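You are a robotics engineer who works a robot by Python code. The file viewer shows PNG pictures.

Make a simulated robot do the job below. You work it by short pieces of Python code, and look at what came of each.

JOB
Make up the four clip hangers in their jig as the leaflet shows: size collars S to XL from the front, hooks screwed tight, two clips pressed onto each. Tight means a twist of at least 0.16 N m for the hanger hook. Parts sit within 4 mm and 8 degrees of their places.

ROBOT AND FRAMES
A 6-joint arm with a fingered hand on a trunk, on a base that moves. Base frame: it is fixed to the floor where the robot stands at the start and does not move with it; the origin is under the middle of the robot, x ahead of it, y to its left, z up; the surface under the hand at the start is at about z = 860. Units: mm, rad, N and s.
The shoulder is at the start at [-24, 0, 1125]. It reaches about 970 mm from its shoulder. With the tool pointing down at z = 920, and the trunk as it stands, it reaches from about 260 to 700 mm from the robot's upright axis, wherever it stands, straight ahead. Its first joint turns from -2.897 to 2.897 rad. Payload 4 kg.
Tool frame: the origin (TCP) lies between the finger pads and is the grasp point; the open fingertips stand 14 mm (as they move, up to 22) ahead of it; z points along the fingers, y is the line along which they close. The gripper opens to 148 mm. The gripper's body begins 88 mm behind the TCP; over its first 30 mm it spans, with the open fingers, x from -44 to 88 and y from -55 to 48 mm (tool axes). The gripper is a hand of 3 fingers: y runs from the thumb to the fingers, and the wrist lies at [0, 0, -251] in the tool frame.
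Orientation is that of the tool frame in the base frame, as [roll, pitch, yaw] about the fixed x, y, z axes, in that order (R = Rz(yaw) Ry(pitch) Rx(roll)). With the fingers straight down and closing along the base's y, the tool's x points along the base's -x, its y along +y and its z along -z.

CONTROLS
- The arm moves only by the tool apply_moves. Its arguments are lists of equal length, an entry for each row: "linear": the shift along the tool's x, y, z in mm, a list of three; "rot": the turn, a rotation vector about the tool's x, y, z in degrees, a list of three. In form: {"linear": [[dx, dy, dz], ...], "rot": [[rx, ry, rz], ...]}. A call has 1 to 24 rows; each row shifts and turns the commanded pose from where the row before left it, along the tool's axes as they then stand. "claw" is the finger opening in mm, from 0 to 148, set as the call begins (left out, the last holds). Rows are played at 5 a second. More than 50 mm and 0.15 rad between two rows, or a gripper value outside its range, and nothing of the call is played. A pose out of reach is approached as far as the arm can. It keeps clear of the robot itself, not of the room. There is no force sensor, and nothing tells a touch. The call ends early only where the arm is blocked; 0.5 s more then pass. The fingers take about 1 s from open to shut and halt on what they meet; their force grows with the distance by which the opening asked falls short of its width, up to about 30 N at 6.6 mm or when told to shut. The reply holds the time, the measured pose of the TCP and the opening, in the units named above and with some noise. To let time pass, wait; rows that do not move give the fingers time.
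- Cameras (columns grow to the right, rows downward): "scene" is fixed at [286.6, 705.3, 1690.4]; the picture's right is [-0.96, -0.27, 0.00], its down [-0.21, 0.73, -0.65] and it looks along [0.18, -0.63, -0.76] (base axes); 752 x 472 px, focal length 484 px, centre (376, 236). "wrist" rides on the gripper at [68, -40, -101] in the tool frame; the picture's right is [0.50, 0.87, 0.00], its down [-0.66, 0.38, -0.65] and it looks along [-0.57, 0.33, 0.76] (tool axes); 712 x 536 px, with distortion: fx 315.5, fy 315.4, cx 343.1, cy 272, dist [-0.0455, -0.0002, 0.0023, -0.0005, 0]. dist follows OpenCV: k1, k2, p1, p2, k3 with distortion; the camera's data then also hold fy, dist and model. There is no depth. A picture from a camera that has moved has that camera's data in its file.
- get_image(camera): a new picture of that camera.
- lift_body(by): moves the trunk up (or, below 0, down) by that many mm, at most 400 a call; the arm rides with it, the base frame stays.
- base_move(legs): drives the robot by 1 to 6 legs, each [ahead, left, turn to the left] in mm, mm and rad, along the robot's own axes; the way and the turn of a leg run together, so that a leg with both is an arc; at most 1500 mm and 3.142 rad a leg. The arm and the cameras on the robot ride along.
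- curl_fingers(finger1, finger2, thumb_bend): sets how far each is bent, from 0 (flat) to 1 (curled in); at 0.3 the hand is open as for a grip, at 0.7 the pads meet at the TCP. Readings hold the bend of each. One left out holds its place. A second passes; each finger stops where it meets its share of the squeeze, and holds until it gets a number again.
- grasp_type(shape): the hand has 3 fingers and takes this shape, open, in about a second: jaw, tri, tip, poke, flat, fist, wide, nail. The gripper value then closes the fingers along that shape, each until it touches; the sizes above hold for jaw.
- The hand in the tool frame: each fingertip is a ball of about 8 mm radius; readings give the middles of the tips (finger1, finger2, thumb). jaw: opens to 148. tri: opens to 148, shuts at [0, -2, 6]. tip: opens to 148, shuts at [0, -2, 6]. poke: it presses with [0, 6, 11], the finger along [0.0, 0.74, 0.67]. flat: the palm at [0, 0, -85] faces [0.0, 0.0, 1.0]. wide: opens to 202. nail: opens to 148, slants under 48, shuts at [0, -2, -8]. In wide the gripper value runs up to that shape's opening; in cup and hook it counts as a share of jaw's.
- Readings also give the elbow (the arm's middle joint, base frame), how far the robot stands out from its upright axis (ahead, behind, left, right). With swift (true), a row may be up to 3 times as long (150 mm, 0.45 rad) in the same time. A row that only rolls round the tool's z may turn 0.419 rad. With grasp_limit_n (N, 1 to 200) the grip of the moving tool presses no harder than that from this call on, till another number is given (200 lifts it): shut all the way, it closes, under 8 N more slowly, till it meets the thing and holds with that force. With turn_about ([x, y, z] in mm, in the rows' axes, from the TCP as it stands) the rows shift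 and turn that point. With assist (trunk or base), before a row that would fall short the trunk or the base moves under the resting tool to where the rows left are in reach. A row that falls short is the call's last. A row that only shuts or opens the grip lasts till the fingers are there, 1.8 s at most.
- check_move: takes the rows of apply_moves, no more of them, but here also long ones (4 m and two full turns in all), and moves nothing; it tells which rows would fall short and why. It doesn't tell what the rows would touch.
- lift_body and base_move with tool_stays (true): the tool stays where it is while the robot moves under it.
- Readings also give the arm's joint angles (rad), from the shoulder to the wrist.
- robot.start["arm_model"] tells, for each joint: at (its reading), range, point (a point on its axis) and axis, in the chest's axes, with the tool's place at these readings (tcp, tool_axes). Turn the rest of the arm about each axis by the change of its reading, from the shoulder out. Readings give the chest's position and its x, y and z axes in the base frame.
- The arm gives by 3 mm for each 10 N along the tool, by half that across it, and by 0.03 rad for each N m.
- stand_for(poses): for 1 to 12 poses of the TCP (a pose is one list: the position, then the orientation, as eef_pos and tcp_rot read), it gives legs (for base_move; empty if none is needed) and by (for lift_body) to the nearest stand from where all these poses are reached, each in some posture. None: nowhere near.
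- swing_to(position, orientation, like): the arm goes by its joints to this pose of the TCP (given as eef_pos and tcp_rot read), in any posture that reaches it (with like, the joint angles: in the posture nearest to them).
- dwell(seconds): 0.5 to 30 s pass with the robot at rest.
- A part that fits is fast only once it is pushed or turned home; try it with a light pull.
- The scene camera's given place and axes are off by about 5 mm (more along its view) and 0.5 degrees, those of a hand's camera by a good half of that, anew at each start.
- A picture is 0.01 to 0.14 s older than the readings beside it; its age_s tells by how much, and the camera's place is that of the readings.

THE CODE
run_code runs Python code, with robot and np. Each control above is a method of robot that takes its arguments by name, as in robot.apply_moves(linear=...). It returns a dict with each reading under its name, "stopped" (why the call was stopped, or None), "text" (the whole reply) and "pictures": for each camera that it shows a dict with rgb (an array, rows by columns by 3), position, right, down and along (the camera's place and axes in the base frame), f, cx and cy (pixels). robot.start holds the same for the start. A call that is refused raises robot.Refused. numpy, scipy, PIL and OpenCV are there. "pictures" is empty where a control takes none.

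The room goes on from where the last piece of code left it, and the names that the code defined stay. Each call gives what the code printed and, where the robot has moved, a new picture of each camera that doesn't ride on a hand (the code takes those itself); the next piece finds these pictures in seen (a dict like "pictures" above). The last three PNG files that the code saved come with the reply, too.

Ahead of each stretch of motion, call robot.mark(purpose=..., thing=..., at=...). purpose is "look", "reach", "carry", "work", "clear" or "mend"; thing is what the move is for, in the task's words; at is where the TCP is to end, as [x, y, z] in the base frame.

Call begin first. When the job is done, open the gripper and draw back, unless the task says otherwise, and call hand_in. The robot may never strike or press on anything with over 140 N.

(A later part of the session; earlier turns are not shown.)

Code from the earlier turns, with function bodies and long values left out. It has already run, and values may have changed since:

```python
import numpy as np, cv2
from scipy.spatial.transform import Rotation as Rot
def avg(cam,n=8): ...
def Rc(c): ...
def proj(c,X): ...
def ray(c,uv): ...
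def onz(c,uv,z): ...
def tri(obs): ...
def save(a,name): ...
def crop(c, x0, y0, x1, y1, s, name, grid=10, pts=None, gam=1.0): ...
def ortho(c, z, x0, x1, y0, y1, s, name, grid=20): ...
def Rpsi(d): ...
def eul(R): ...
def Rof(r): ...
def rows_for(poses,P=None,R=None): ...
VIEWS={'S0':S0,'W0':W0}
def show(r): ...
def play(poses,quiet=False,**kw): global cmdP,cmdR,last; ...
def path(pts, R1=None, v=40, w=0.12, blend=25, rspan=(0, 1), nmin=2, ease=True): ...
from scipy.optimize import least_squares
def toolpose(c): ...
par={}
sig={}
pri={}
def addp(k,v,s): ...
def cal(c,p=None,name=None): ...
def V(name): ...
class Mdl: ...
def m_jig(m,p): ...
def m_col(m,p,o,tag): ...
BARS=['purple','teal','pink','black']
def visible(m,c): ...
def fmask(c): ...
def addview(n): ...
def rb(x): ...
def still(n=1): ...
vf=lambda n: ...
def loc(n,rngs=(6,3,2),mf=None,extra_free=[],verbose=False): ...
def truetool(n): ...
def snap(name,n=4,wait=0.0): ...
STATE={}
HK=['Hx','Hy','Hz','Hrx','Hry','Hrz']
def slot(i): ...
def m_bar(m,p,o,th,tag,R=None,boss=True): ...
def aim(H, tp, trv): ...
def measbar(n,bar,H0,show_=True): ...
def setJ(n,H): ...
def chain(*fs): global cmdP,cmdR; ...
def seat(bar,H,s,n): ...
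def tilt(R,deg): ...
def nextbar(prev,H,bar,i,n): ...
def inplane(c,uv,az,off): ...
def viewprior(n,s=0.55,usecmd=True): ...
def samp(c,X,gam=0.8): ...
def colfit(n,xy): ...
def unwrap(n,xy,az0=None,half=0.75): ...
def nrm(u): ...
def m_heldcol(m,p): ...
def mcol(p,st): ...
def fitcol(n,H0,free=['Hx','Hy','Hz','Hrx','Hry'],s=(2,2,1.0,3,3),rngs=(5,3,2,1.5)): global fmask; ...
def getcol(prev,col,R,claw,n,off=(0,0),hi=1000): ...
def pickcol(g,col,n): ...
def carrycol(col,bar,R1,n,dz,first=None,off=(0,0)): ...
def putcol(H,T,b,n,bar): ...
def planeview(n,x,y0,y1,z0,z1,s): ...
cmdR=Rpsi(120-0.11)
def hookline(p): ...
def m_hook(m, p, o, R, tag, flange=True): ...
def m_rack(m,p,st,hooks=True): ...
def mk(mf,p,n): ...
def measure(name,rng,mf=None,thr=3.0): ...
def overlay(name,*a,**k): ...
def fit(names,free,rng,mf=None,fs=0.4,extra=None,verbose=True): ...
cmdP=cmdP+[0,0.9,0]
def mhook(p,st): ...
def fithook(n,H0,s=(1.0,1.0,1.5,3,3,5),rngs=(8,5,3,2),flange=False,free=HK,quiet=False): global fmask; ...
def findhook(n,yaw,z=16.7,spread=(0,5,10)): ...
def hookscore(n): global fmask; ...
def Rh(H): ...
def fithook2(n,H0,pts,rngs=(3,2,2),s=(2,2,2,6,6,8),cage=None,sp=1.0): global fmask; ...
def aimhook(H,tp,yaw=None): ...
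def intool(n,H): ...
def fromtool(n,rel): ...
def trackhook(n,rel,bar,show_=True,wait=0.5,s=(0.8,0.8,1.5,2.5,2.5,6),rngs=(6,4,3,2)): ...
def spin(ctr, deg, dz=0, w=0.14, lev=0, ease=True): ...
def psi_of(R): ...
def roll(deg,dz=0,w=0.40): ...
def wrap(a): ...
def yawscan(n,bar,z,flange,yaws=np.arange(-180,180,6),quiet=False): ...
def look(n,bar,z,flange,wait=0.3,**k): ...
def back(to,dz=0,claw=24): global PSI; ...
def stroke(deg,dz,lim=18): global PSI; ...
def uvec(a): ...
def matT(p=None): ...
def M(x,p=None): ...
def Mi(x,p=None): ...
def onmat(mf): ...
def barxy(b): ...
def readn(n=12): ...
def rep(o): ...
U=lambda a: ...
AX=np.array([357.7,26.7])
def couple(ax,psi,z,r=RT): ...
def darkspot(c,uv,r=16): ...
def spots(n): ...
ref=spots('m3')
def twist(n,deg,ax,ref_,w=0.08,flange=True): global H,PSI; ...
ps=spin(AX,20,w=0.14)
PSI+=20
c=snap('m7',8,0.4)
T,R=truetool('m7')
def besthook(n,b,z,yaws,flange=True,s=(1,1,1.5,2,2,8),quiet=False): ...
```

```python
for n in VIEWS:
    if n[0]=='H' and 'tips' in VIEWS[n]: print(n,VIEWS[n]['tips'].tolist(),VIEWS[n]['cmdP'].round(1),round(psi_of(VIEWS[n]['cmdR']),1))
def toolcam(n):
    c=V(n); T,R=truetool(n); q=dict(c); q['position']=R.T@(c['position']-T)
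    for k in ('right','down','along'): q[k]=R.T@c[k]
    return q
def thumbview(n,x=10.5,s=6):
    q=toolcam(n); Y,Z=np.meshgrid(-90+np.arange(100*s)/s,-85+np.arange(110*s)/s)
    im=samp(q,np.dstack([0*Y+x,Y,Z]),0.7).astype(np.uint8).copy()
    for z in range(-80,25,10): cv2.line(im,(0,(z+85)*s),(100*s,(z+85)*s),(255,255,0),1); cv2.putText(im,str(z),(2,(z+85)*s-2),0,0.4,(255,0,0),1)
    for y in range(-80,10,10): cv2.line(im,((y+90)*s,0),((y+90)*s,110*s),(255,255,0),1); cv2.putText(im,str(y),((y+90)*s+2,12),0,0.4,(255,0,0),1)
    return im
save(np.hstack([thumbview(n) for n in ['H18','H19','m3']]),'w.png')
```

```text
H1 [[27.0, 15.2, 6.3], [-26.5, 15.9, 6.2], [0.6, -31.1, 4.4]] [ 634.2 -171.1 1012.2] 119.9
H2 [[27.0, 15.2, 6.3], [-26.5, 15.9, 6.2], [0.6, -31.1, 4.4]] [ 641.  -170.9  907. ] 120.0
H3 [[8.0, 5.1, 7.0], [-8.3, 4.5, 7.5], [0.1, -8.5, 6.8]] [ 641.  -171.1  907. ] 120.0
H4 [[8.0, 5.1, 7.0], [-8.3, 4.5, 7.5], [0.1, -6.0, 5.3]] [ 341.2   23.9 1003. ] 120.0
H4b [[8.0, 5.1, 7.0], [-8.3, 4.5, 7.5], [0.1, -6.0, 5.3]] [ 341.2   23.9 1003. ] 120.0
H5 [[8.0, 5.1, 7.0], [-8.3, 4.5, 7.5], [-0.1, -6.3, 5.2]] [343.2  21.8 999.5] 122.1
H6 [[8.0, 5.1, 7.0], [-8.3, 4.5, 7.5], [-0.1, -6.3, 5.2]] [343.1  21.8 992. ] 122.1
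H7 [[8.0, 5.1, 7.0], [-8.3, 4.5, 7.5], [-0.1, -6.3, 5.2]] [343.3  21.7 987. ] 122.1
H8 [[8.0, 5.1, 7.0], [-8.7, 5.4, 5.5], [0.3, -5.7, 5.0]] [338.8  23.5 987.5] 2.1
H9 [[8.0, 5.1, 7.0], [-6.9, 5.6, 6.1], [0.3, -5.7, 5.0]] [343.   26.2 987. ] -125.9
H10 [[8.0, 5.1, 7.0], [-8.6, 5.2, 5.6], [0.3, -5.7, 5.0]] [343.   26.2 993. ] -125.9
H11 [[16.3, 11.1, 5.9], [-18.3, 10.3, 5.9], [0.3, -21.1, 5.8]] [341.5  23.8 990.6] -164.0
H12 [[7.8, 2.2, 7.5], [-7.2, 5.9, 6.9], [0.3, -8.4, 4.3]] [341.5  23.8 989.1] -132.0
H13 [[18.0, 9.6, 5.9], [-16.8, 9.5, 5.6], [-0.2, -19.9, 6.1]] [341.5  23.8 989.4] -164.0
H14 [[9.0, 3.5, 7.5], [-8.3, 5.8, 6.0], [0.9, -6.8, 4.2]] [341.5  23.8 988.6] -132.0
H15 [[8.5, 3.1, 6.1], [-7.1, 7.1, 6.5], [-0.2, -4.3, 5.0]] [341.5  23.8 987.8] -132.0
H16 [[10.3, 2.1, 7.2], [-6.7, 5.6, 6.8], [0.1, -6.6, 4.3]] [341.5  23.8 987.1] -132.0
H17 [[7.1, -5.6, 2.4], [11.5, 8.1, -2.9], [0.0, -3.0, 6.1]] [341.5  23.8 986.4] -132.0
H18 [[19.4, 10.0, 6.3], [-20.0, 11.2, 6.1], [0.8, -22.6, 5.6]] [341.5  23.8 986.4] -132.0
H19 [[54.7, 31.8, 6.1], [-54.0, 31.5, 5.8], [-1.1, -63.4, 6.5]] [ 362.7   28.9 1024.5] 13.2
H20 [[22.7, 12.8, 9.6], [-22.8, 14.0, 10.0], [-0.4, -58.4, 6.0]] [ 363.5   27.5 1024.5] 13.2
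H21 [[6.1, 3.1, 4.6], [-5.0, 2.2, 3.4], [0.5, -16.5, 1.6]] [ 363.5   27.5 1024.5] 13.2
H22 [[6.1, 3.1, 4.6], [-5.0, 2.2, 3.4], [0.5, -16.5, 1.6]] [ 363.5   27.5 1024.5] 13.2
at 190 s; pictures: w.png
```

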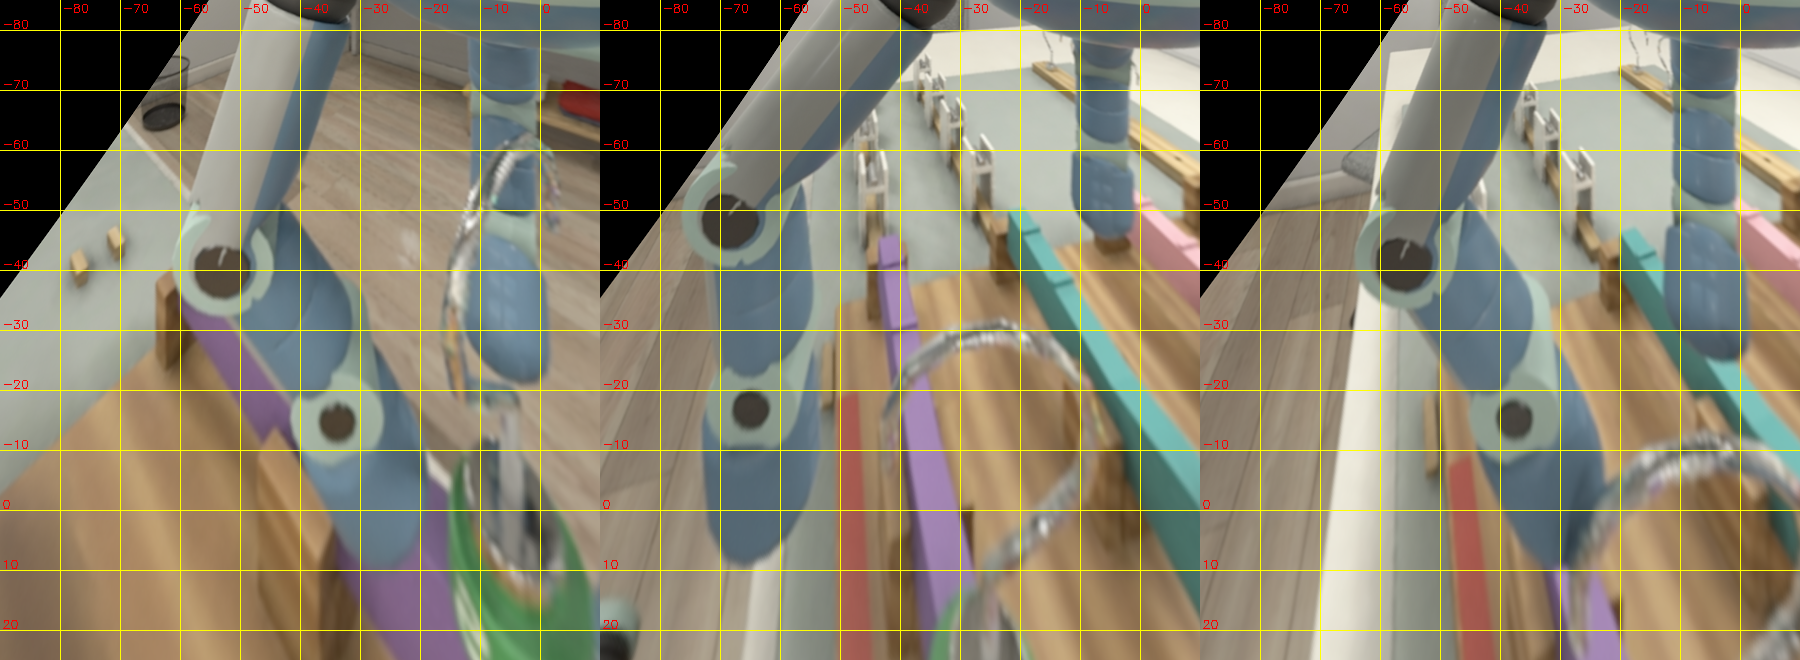

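```python
h=M([par['hk1x'],par['hk1y']])
pts=[np.r_[cmdP[:2],1072],np.r_[h+[-15,14],1035],np.r_[h,985]]
robot.mark(purpose="reach",thing="hook for the teal hanger",at=[round(float(h[0]),1),round(float(h[1]),1),907])
ps=path(pts,Rpsi(60),v=45,blend=[14,35],rspan=(0.1,0.9))
print(len(ps)); print(np.array([p for p,_ in ps]).round(0).tolist())
play(ps); PSI=60
c=snap('h2a',6,0.4)
for k in ['hk1x','hk1y','hk2x','hk2y','hk3x','hk3y']: pri[k]=par[k]; sig[k]=0.7
sd=loc('h2a',extra_free=['hk1x','hk1y','hk2x','hk2y'],verbose=True); T,R=truetool('h2a'); print((T-cmdP).round(2),np.degrees(Rot.from_matrix(R@cmdR.T).as_rotvec()).round(2),M([par['hk1x'],par['hk1y']])-h)
overlay('h2a',(100,0,612,480),2,'w.png')
```

```text
13
[[366.0, 16.0, 1040.0], [369.0, 13.0, 1069.0], [400.0, -14.0, 1067.0], [431.0, -40.0, 1063.0], [463.0, -67.0, 1059.0], [494.0, -94.0, 1055.0], [525.0, -121.0, 1051.0], [556.0, -148.0, 1046.0], [588.0, -174.0, 1042.0], [619.0, -201.0, 1038.0], [645.0, -224.0, 1017.0], [653.0, -232.0, 994.0], [656.0, -234.0, 985.0]]
t 193.1 pos [657.3, -232.3, 984.1] err [ 1.6  1.7 -0.9] roterr [ 0.36 -0.01  0.4 ] grip 47.9 bend [0.58, 0.58, 0.57] stop None
   tips [[26.4, 14.8, 4.6], [-27.5, 15.0, 6.4], [-0.1, -31.5, 5.8]] q [0.096, 0.899, 0.0, 0.794, 0.019, 1.318, -1.155]
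rng 6 {'h2a': (295, 0.77)}
rng 3 {'h2a': (301, 0.63)}
rng 2 {'h2a': (296, 0.49)}
[ 1.53  0.89 -0.39] [ 0.3  -0.04  0.42] [ 0.57490985 -0.3204079 ]
at 193 s; pictures: scene, w.png
```

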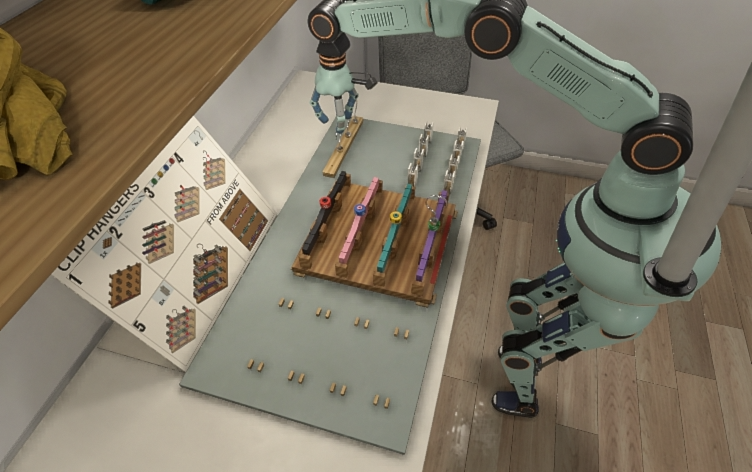

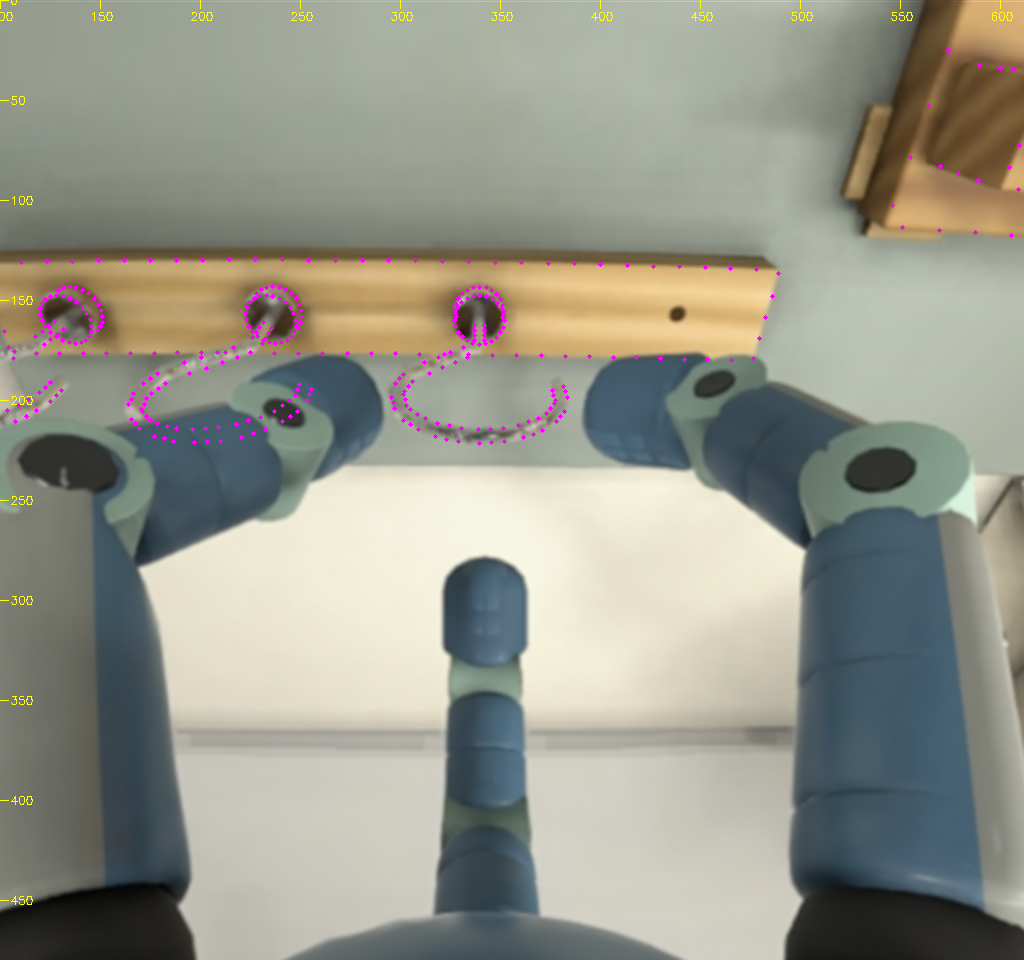

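```python
h=M([par['hk1x'],par['hk1y']])
play(path([np.r_[h+[-0.6,-0.4],907]],v=22))
c=snap('h2b',6,0.4); sd=loc('h2b',(4,2,2)); T,R=truetool('h2b'); print((T-cmdP).round(2),np.degrees(Rot.from_matrix(R@cmdR.T).as_rotvec()).round(2))
H=fithook('h2b',[h[0],h[1],890.8,0,0,-0.5],flange=True,s=(1,1,1,2,2,5),rngs=(6,4,3,2))
print('T-hook',(T-H[:3]).round(2))
save(np.hstack([overlay('h2b',(200,160,490,470),2.5,None,mf=mhook,gam=0.7),overlay('h2b',(0,0,712,536),775/536,None)[:775]]),'w.png')
```

```text
t 194.6 pos [656.3, -233.0, 904.9] err [ 0.6  1.7 -2.1] roterr [ 0.36 -0.01  0.4 ] grip 47.9 bend [0.58, 0.58, 0.57] stop None
   tips [[26.4, 14.8, 4.6], [-27.5, 15.0, 6.4], [-0.1, -31.5, 5.8]] q [0.094, 0.977, 0.0, 0.867, 0.019, 1.166, -1.157]
[ 1.24  1.46 -1.36] [0.25 0.01 0.31]
h2b hook [655.94, -234.31, 891.54, 0.17, -0.93, -0.66] in tool [ 0.28 -1.43 14.1 ] sd [0.2  0.14 0.22 0.19 0.28 0.61] n 97
T-hook [ 0.95  1.04 14.1 ]
at 195 s; pictures: scene, w.png
```

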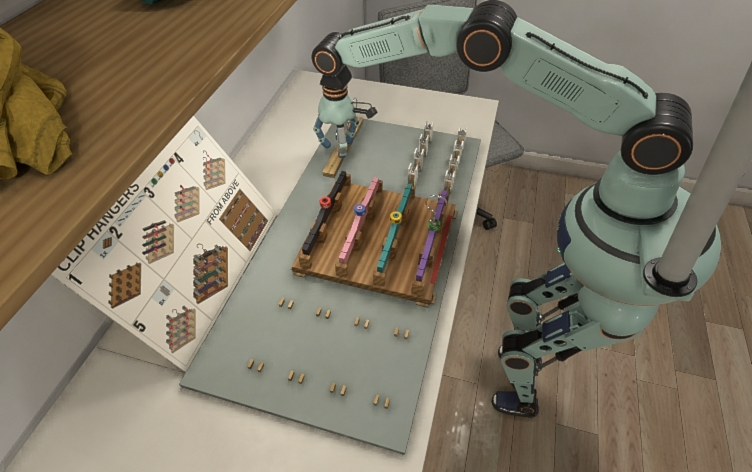

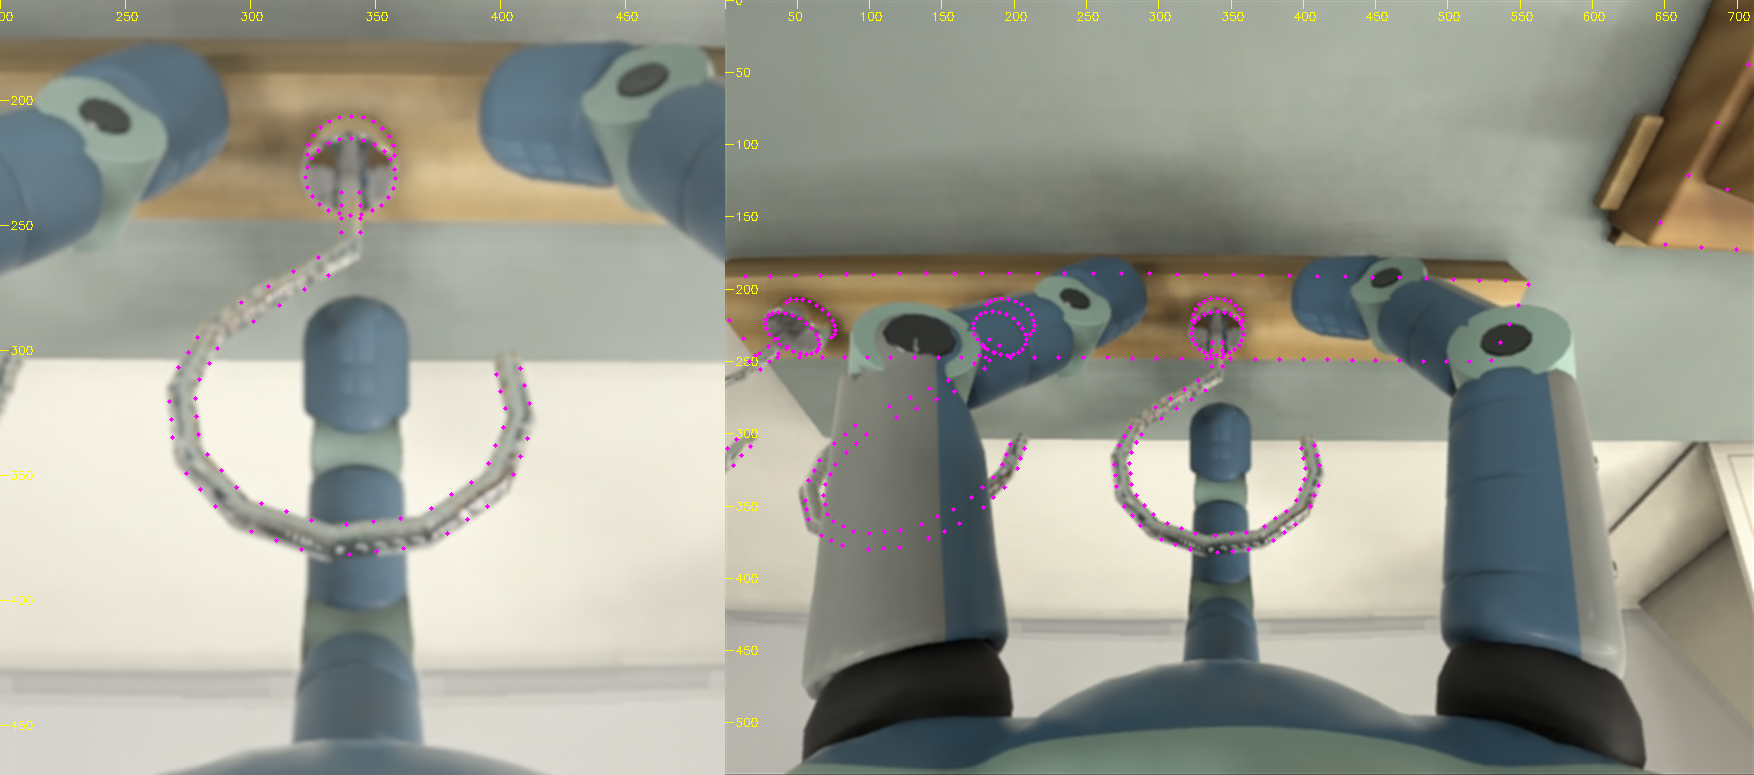

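```python
play([(cmdP+[-0.9,-1.0,2.2],cmdR)],quiet=True)
play(still(1),claw=0,grasp_limit_n=10)
c=snap('h2c',6,0.3); sd=loc('h2c',(4,2,2)); T,R=truetool('h2c'); print((T-cmdP).round(2),np.degrees(Rot.from_matrix(R@cmdR.T).as_rotvec()).round(2))
H=fithook('h2c',H,flange=False,s=(1,1,1,3,3,6),rngs=(8,5,3,2))
print('T-hook',(T-H[:3]).round(2)); REL=intool('h2c',H)
save(np.hstack([overlay('h2c',(200,160,490,470),2.5,None,mf=mhook,gam=0.7),crop(c,200,160,490,470,2.5,None,gam=0.7)]),'w.png')
```

```text
t 197.6 pos [656.9, -234.4, 908.6] err [ 2.1  1.3 -0.6] roterr [ 0.31 -0.11  0.4 ] grip 0.1 bend [0.68, 0.7, 0.7] stop None
   tips [[9.2, 5.5, 5.7], [-5.8, 4.3, 6.1], [0.1, -8.7, 5.8]] q [0.096, 0.97, 0.0, 0.873, 0.021, 1.166, -1.159]
[ 1.54  1.19 -4.33] [ 0.34 -0.01  0.27]
h2c hook [655.09, -234.53, 891.46, -0.43, -0.29, 1.89] in tool [ 1.01 -0.66 13.41] sd [0.55 0.42 0.33 0.52 0.78 0.84] n 40
T-hook [ 1.200e+00 -1.000e-02  1.341e+01]
at 198 s; pictures: scene, w.png
```

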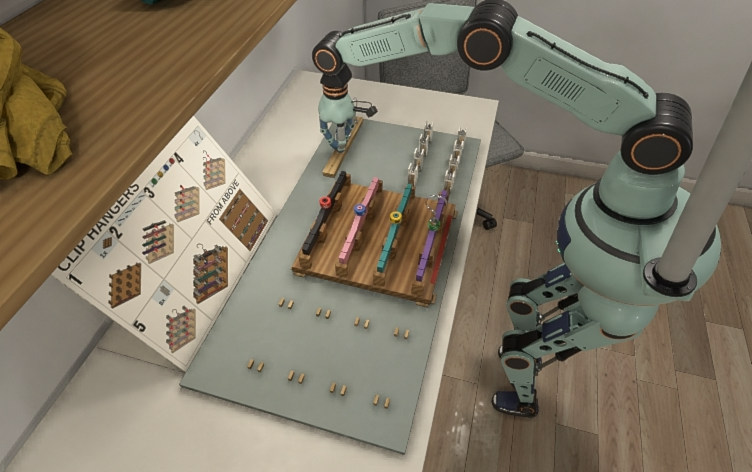

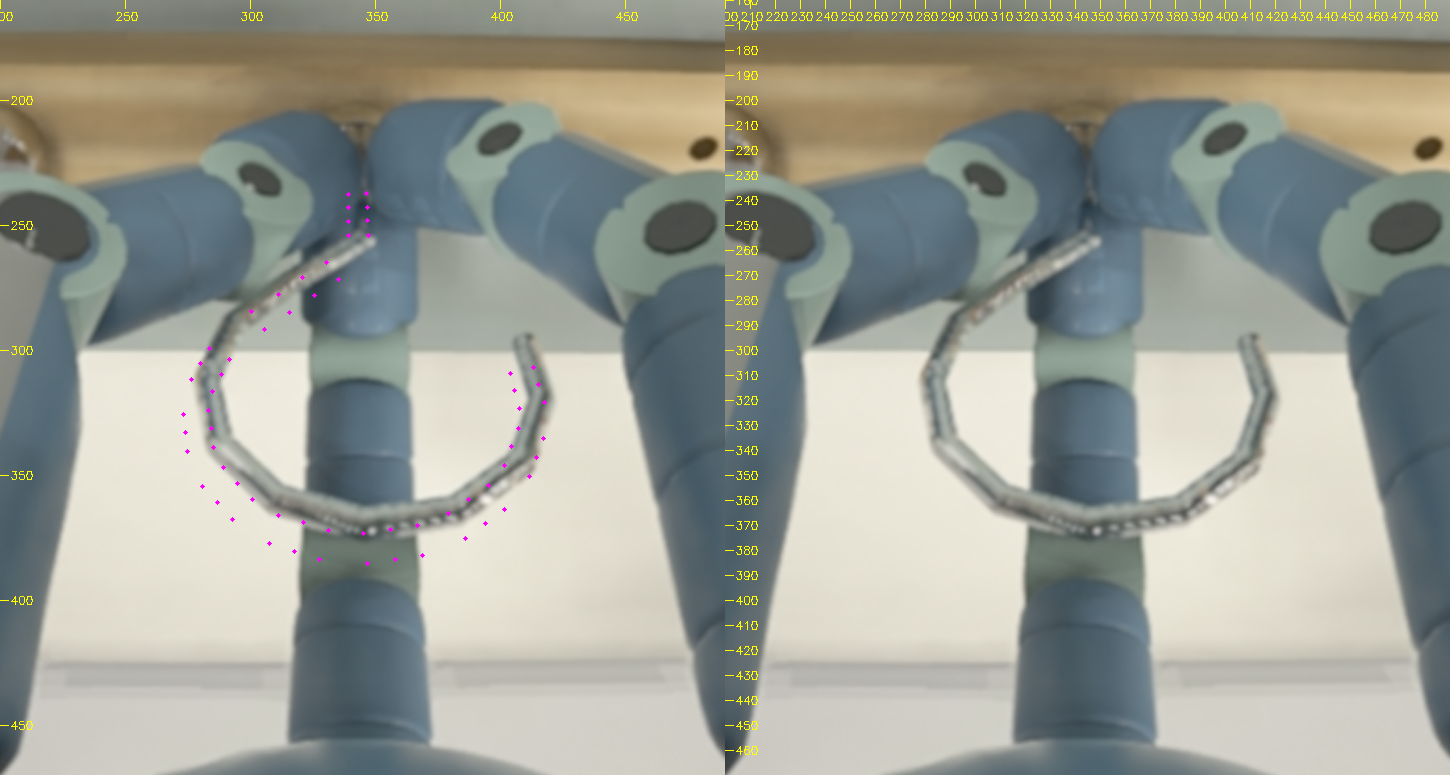

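```python
PTS={1:(347,255),2:(294,286),3:(283,311),4:(287,337),5:(310,359),6:(347,368),7:(383,364),8:(410,343),9:(417,318),10:(409,297)}
def fitpts(n,PTS,H0,s=(1.2,1.2,2,6,6,8),sp=1.0):
    cc=V(n); L=hookline(par)
    f=lambda x:np.r_[np.concatenate([(proj(cc,(L@Rh(x).T+x[:3])[j])-uv)/sp for j,uv in PTS.items()]),(x-H0)/s]
    sol=least_squares(f,H0); return sol.x,sol.fun[:-6]
T,R=truetool('h2c'); Hp,res=fitpts('h2c',PTS,np.r_[T+R@[0,0,16.5],0,0,0]); print(Hp.round(2),res.round(1))
H=fithook('h2c',Hp,s=(1,1,1.5,3,3,4),rngs=(3,2,2)); REL=intool('h2c',H); print(hookscore('h2c'))
STATE['hk1']='hand'
b=barxy('teal')
robot.mark(purpose="carry",thing="hook for the teal hanger",at=[round(float(b[0]),1),round(float(b[1]),1),988])
ps=chain(lambda:path([cmdP+[0,0,14]],v=7,ease=False),lambda:path([np.r_[cmdP[:2],1012],np.r_[b,1012]+[12,-14,0],np.r_[b,1004]],Rpsi(-33),v=38,blend=[50,10],rspan=(0.15,0.95)))
print(np.array([p for p,_ in ps]).round(0).tolist())
play(ps); PSI=-33
def track(n,rel,b,wait=0.5,s=(0.8,0.8,1.5,2.5,2.5,6),rngs=(6,4,3,2),free=[]):
    c=snap(n,6,wait); loc(n,extra_free=free); T,R=truetool(n); H0=fromtool(n,rel); b=barxy(b)
    H=fithook(n,H0,s=s,rngs=rngs,quiet=True)
    print(n,'tool-cmd',(T-cmdP).round(2),'rot',np.degrees(Rot.from_matrix(R@cmdR.T).as_rotvec()).round(2),'hook',np.r_[H[:2]-b,H[2:]].round(2).tolist(),'pred',np.r_[H0[:2]-b,H0[2:]].round(1).tolist(),'score',round(hookscore(n)))
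    save(np.hstack([overlay(n,(240,160,450,400),3.5,None,mf=mhook,gam=0.7),overlay(n,(100,0,600,480),1.75,None)]),'w.png'); return H
H=track('h2d',REL,'teal')
```

```text
[ 6.5460e+02 -2.3441e+02  8.8854e+02 -2.1900e+00 -4.8000e-01 -6.3000e-01] [-1.7  0.1  0.4  2.5  0.3 -0.7  0.7 -1.2  0.1 -1.  -0.9  0.8  0.5 -0.8
 -0.6  1.1  0.6  1.1  0.5 -1.4]
h2c hook [654.77, -234.63, 888.27, -2.18, -0.18, -0.71] in tool [ 1.23 -0.92 16.6 ] sd [0.43 0.47 0.25 0.56 0.58 0.61] n 59
53.82463374733925
[[655.0, -236.0, 916.0], [655.0, -236.0, 923.0], [655.0, -236.0, 929.0], [655.0, -236.0, 946.0], [655.0, -235.0, 969.0], [651.0, -231.0, 991.0], [640.0, -218.0, 1007.0], [626.0, -201.0, 1012.0], [611.0, -183.0, 1012.0], [597.0, -165.0, 1012.0], [582.0, -147.0, 1012.0], [568.0, -130.0, 1012.0], [553.0, -112.0, 1012.0], [538.0, -94.0, 1012.0], [524.0, -76.0, 1012.0], [509.0, -58.0, 1012.0], [495.0, -41.0, 1012.0], [480.0, -23.0, 1012.0], [465.0, -5.0, 1012.0], [451.0, 13.0, 1011.0], [442.0, 23.0, 1006.0], [439.0, 27.0, 1004.0]]
t 202.4 pos [437.2, 28.0, 1003.5] err [-1.9  1.4 -0.5] roterr [ 0.27 -0.22  0.18] grip 0.1 bend [0.68, 0.7, 0.7] stop None
   tips [[9.3, 6.2, 7.0], [-5.8, 4.3, 6.1], [0.2, -7.1, 6.3]] q [-0.421, 0.361, 0.0, 1.758, -0.065, 0.899, 1.03]
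h2d tool-cmd [-0.21  1.02 -0.26] rot [0.42 0.01 0.14] hook [-0.68, 2.37, 987.94, 0.1, 2.52, -92.53] pred [-0.3, 2.7, 987.1, 0.4, 2.5, -93.8] score 32
at 202 s; pictures: scene, w.png
```

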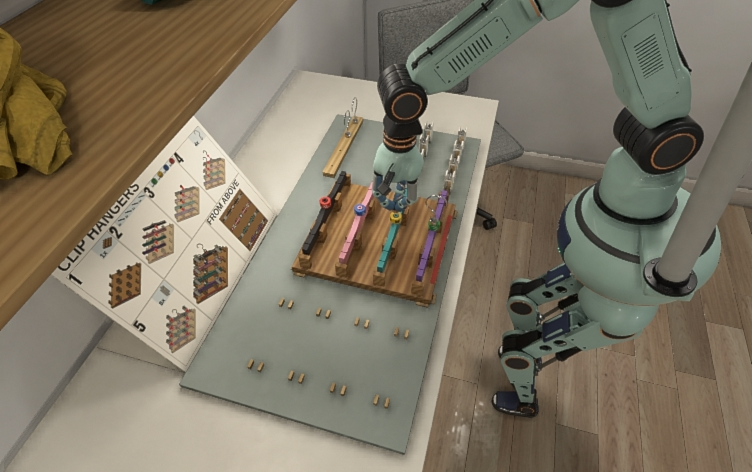

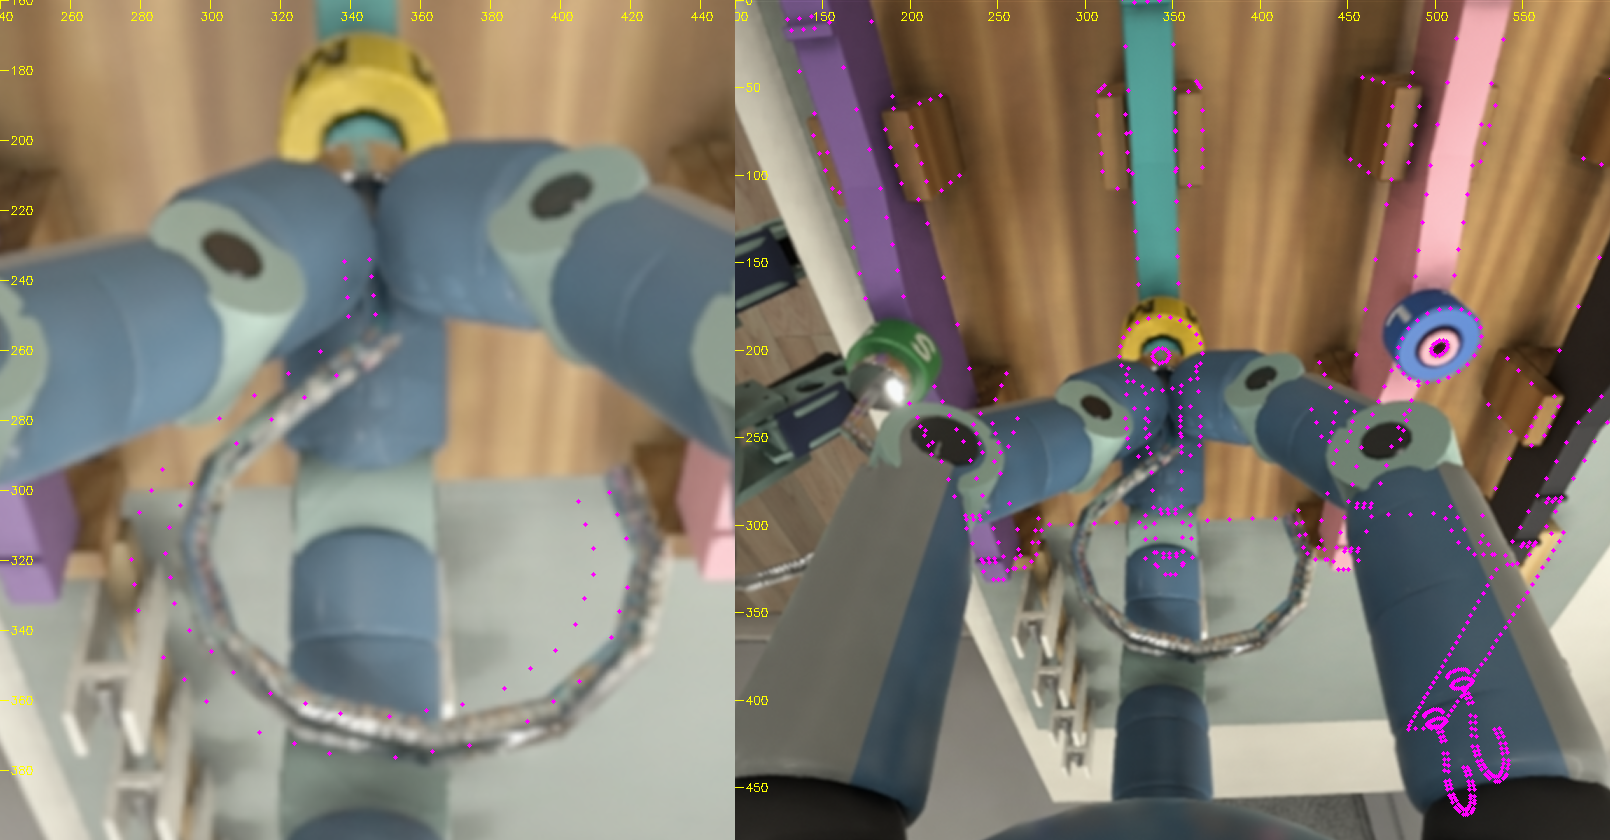

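```python
PTS={1:(351,256),2:(302,292),3:(295,316),4:(302,341),5:(326,362),6:(363,371),7:(399,365),8:(423,343),9:(426,318),10:(416,296)}
Hp,res=fitpts('h2d',PTS,fromtool('h2d',REL)); print(Hp.round(2).tolist(),res.round(1))
H=fithook('h2d',Hp,s=(1,1,1.5,3,3,4),rngs=(3,2,2)); REL=intool('h2d',H); print(hookscore('h2d'))
n='h2d'; cc=V(n); th=np.radians(np.arange(0,360,10)); X=np.c_[7.7*np.cos(th),7.7*np.sin(th),0*th]
fl=np.vstack([X,X+[0,0,-7.8]])@Rh(H).T+H[:3]
save(np.hstack([overlay(n,(270,160,450,400),3.5,None,mf=mhook,gam=0.7),crop(cc,314,168,384,238,12,None,gam=0.7,pts=proj(cc,fl))]),'w.png')
T,R=truetool(n); print('stem at tips',R.T@(H[:3]+Rh(H)@[0,0,10]-T))
```

```text
[439.52, 29.03, 987.22, 1.48, 5.87, -94.05] [-1.3  0.3  0.9  0.3 -0.7 -0.8 -0.2 -0.   0.6  0.4  0.1  0.4 -0.2 -1.
 -1.3  0.7  1.   0.4  0.8 -0.8]
h2d hook [439.46, 28.93, 986.78, 2.03, 5.87, -93.74] in tool [ 1.27 -0.16 16.96] sd [0.36 0.43 0.28 0.62 0.44 0.64] n 60
55.081418633461
stem at tips [1.59230305 0.85094295 7.01834024]
at 202 s; pictures: w.png
```

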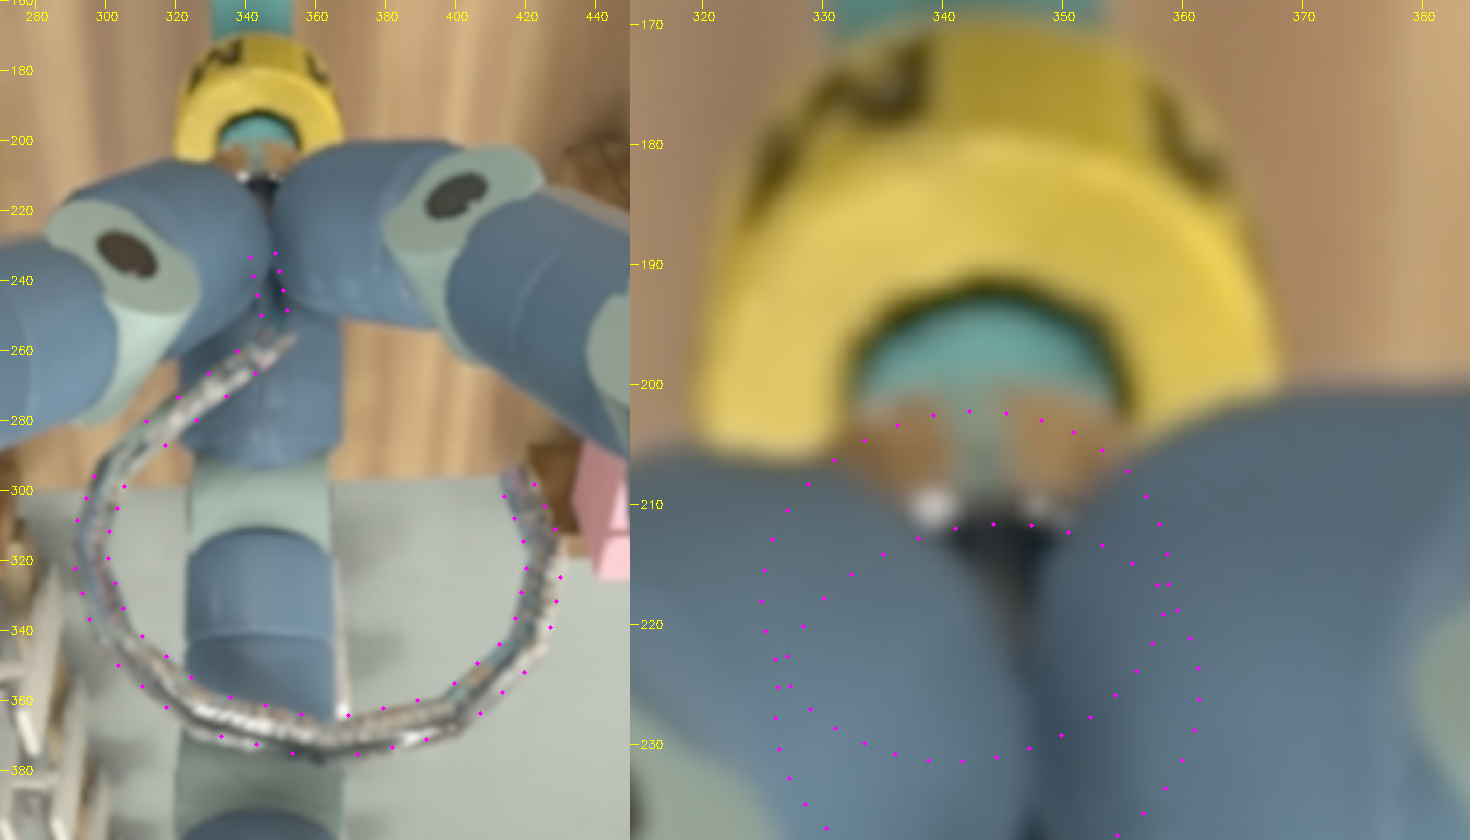

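```python
H[1]+=0.3; H[3]+=0.2; REL=intool('h2d',H)
b=barxy('teal')
p1,R1=aimhook(H,np.r_[b,982.0])
play(path([p1],R1,v=4,w=0.05))
H=track('h2e',REL,'teal',rngs=(4,3,2),free=['tealJx','tealJy']); print(barxy('teal')-b)
```

```text
t 203.6 pos [435.7, 26.6, 998.1] err [-1.3  1.9 -1.1] roterr [-0.08 -0.12  0.34] grip 0.1 bend [0.68, 0.7, 0.7] stop None
   tips [[9.3, 6.2, 7.0], [-5.8, 4.3, 6.1], [0.2, -7.1, 6.3]] q [-0.461, 0.326, 0.0, 1.845, -0.199, 0.784, 1.159]
h2e tool-cmd [-0.74  1.14 -1.15] rot [-0.02 -0.01  0.28] hook [-0.43, 0.57, 981.26, -0.4, -0.14, -93.38] pred [-0.6, 0.6, 981.2, -0.4, -0.0, -93.6] score 56
[-0.00134576 -0.55944724]
at 204 s; pictures: scene, w.png
```

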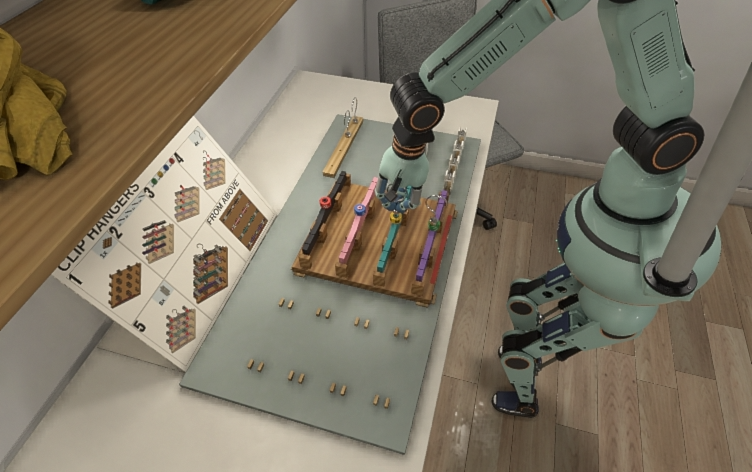

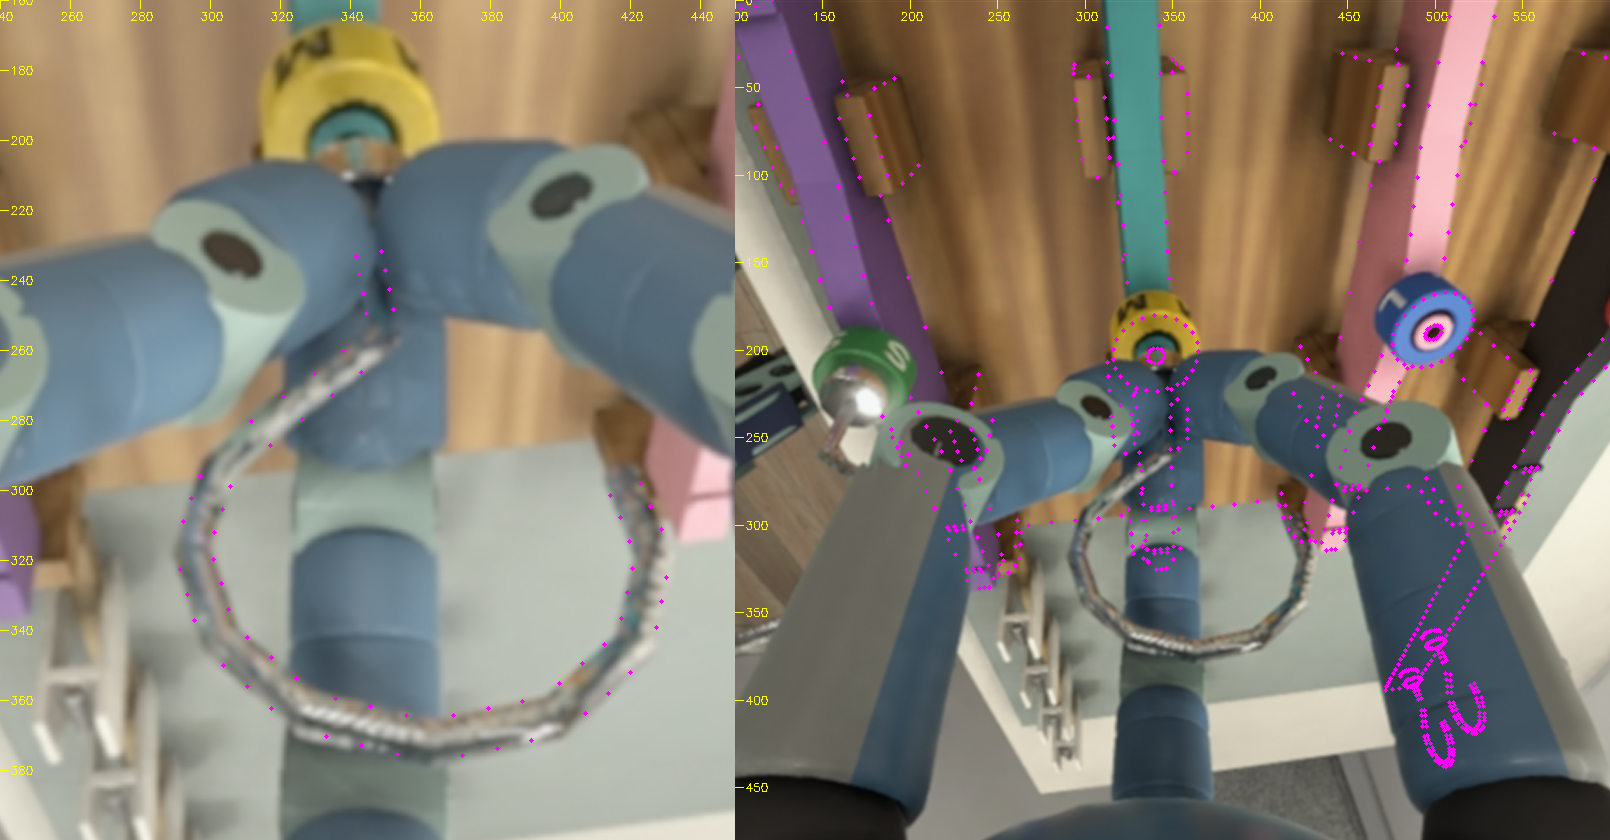

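```python
REL=intool('h2e',H); b=barxy('teal')
p0=cmdP+[0.4,-0.7,-2]
robot.mark(purpose="work",thing="hook of the teal hanger",at=[round(float(v),1) for v in p0+[0,0,-9]])
play(path([p0,p0+[0,0,-9]],v=3,blend=1))
H=track('h2f',REL,'teal',rngs=(6,4,3,2),free=['tealJx','tealJy']); print(barxy('teal')-b)
for n in ['H5','H6','H7','H8','H9','H10']:
    T,R=truetool(n); print(n,(T-VIEWS[n]['cmdP']).round(1),T.round(1))
print(truetool('h2f')[0])
```

```text
t 205.0 pos [437.5, 23.6, 990.6] err [ 0.1 -0.4  2.4] roterr [ 0.02 -0.18  0.34] grip 0.1 bend [0.68, 0.7, 0.7] stop None
   tips [[9.3, 6.2, 7.0], [-5.8, 4.3, 6.1], [0.2, -7.1, 6.3]] q [-0.457, 0.337, 0.0, 1.852, -0.202, 0.766, 1.162]
h2f tool-cmd [-0.93  0.88  3.01] rot [ 0.03 -0.12  0.26] hook [-0.29, -0.07, 974.53, -0.96, 0.28, -94.37] pred [-0.2, 0.1, 974.4, -0.4, -0.3, -93.4] score 55
[ 0.00501155 -0.42686523]
H5 [-0.1 -0.2 -1.5] [343.   21.5 998. ]
H6 [-0.5 -0.  -0.7] [342.6  21.8 991.3]
H7 [-0.5 -0.1  3.2] [342.7  21.5 990.2]
H8 [-0.2 -0.1  2.1] [338.6  23.3 989.6]
H9 [-0.2 -0.   2.7] [342.8  26.2 989.7]
H10 [-0.5  0.  -0.2] [342.5  26.2 992.8]
[436.46455093  24.88517847 991.19035161]
at 205 s; pictures: scene, w.png
```

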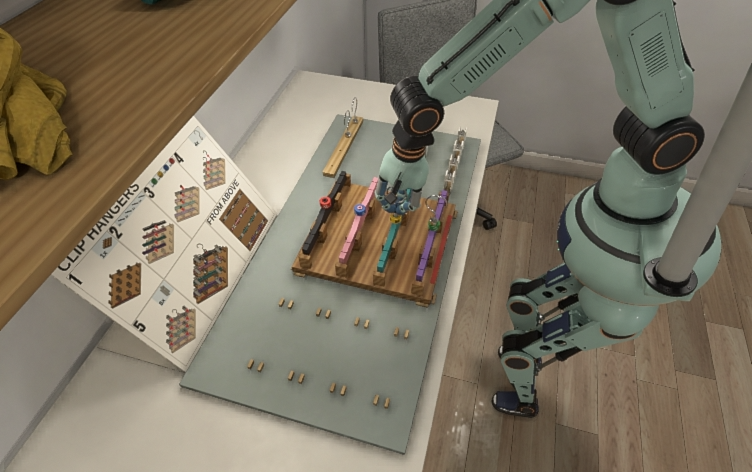

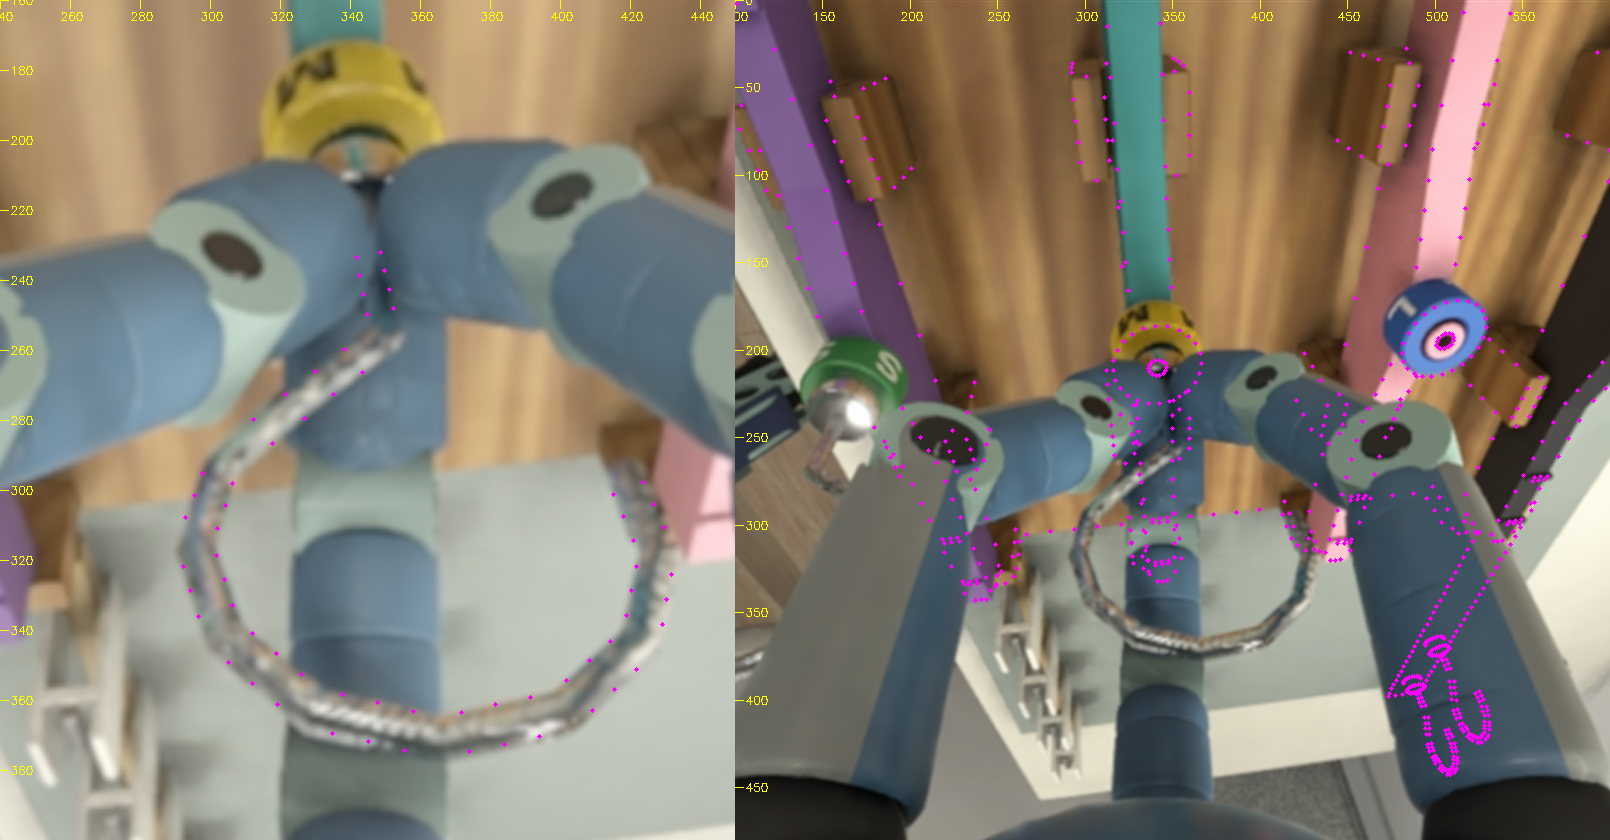

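```python
T,R=truetool('h2f'); ctr=H[:2]-(T-cmdP)[:2]; print(ctr)
def maxspin(ctr,lo=80,hi=340,lev=0):
    best=None
    for d in np.arange(lo,hi,3):
        ps=spin(ctr,-d,w=0.45,lev=lev,ease=False); l,ro=rows_for(ps); t=robot.check_move(linear=l,rot=ro)['text']
        if 'every row is in reach' in t: best=d
        else: print(d,t[:200]); break
    return best
d=maxspin(ctr); print(d)
```

```text
[439.75695014  24.69274495]
116 would fall short: row 5 (row 5: joint 6 at its end (1 is at the shoulder); short by 1.0 mm and 0.07 rad; no clear posture reaches the last pose from here; it does with the base 71.0 mm ahead and 71.0 
113
at 205 s; pictures: scene
```

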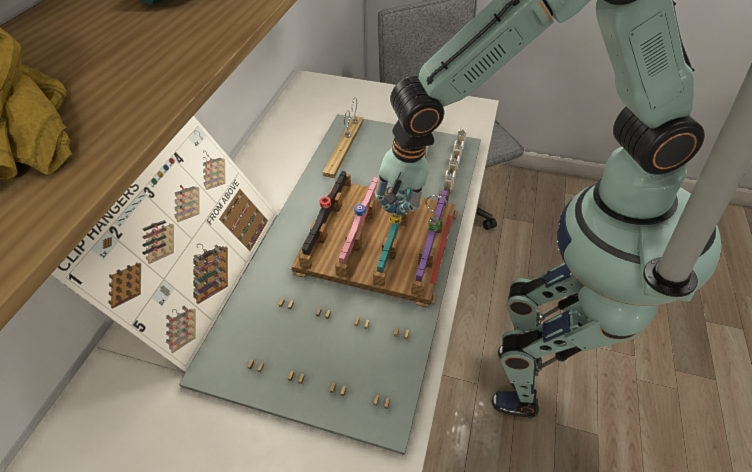

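```python
REL=intool('h2f',H); Y0=H[5]
ps=spin(ctr,-107,dz=-0.2)
robot.mark(purpose="work",thing="hook of the teal hanger",at=[round(float(v),1) for v in ps[-1][0]])
play(ps); PSI-=107
H=track('h2g',REL,'teal',rngs=(8,6,4,3,2)); REL=intool('h2g',H)
play(path([cmdP+[0,0,6.5]],v=4))
H=track('h2h',REL,'teal',rngs=(6,4,3,2))
save(np.hstack([crop(VIEWS[n],290,140,400,240,7,None,gam=0.7) for n in ('h2g','h2h')]),'w2.png')
def barz(n,bar):
    addp('dzb',0,3)
    def mf(p,st):
        m=Mdl(); m_bar(m,p,(p[bar+'Jx'],p[bar+'Jy'],p['zJ']+p['dzb']),p[bar+'Jth'],bar,boss=False); zb=p['zbo']-p['z0']; m.circ((0,0,zb+p['cdz']),p['cro'],24); m.block((-9,-9,zb-13),(9,9,zb-1)); return m.done()
    mf=onmat(mf); keep={k:par[k] for k in (bar+'Jx',bar+'Jy')}
    for rng in (6,3,2): sd=fit([n],['dzb',bar+'Jx',bar+'Jy'],rng,mf=mf,verbose=False)
    o=(par['dzb'],sd['dzb'],par[bar+'Jx']-keep[bar+'Jx'],par[bar+'Jy']-keep[bar+'Jy']); par.update(keep); return np.round(o,2)
print(barz('h2g','teal'),barz('h2h','teal'))
```

```text
t 208.6 pos [439.2, 28.0, 991.0] err [-0.6  0.8  3. ] roterr [ 0.21 -0.24  0.26] grip 0.1 bend [0.68, 0.7, 0.7] stop None
   tips [[9.8, 5.2, 6.9], [-4.7, 5.4, 6.7], [0.2, -7.1, 6.3]] q [-0.445, 0.44, 0.0, 1.67, -0.124, 1.007, 2.953]
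h2g tool-cmd [-0.42  1.76  2.97] rot [ 0.23 -0.03  0.2 ] hook [0.03, 0.61, 973.59, -0.35, 0.77, 161.52] pred [0.2, 0.9, 974.3, 0.9, 0.8, 158.6] score 50
t 209.3 pos [439.5, 26.3, 992.5] err [-0.3 -0.9 -2. ] roterr [ 0.17 -0.2   0.2 ] grip 0.1 bend [0.68, 0.7, 0.7] stop None
   tips [[9.8, 5.2, 6.9], [-4.7, 5.4, 6.7], [0.2, -7.1, 6.3]] q [-0.443, 0.436, 0.0, 1.67, -0.124, 1.012, 2.951]
h2h tool-cmd [-0.1   0.48 -1.97] rot [0.17 0.04 0.13] hook [0.38, -0.99, 974.7, -0.37, 0.35, 161.87] pred [0.3, -0.7, 975.2, -0.4, 0.8, 161.5] score 47
[0.84 0.4  0.42 0.55] [ 1.56  0.36  0.55 -0.15]
at 209 s; pictures: scene, w.png, w2.png
```

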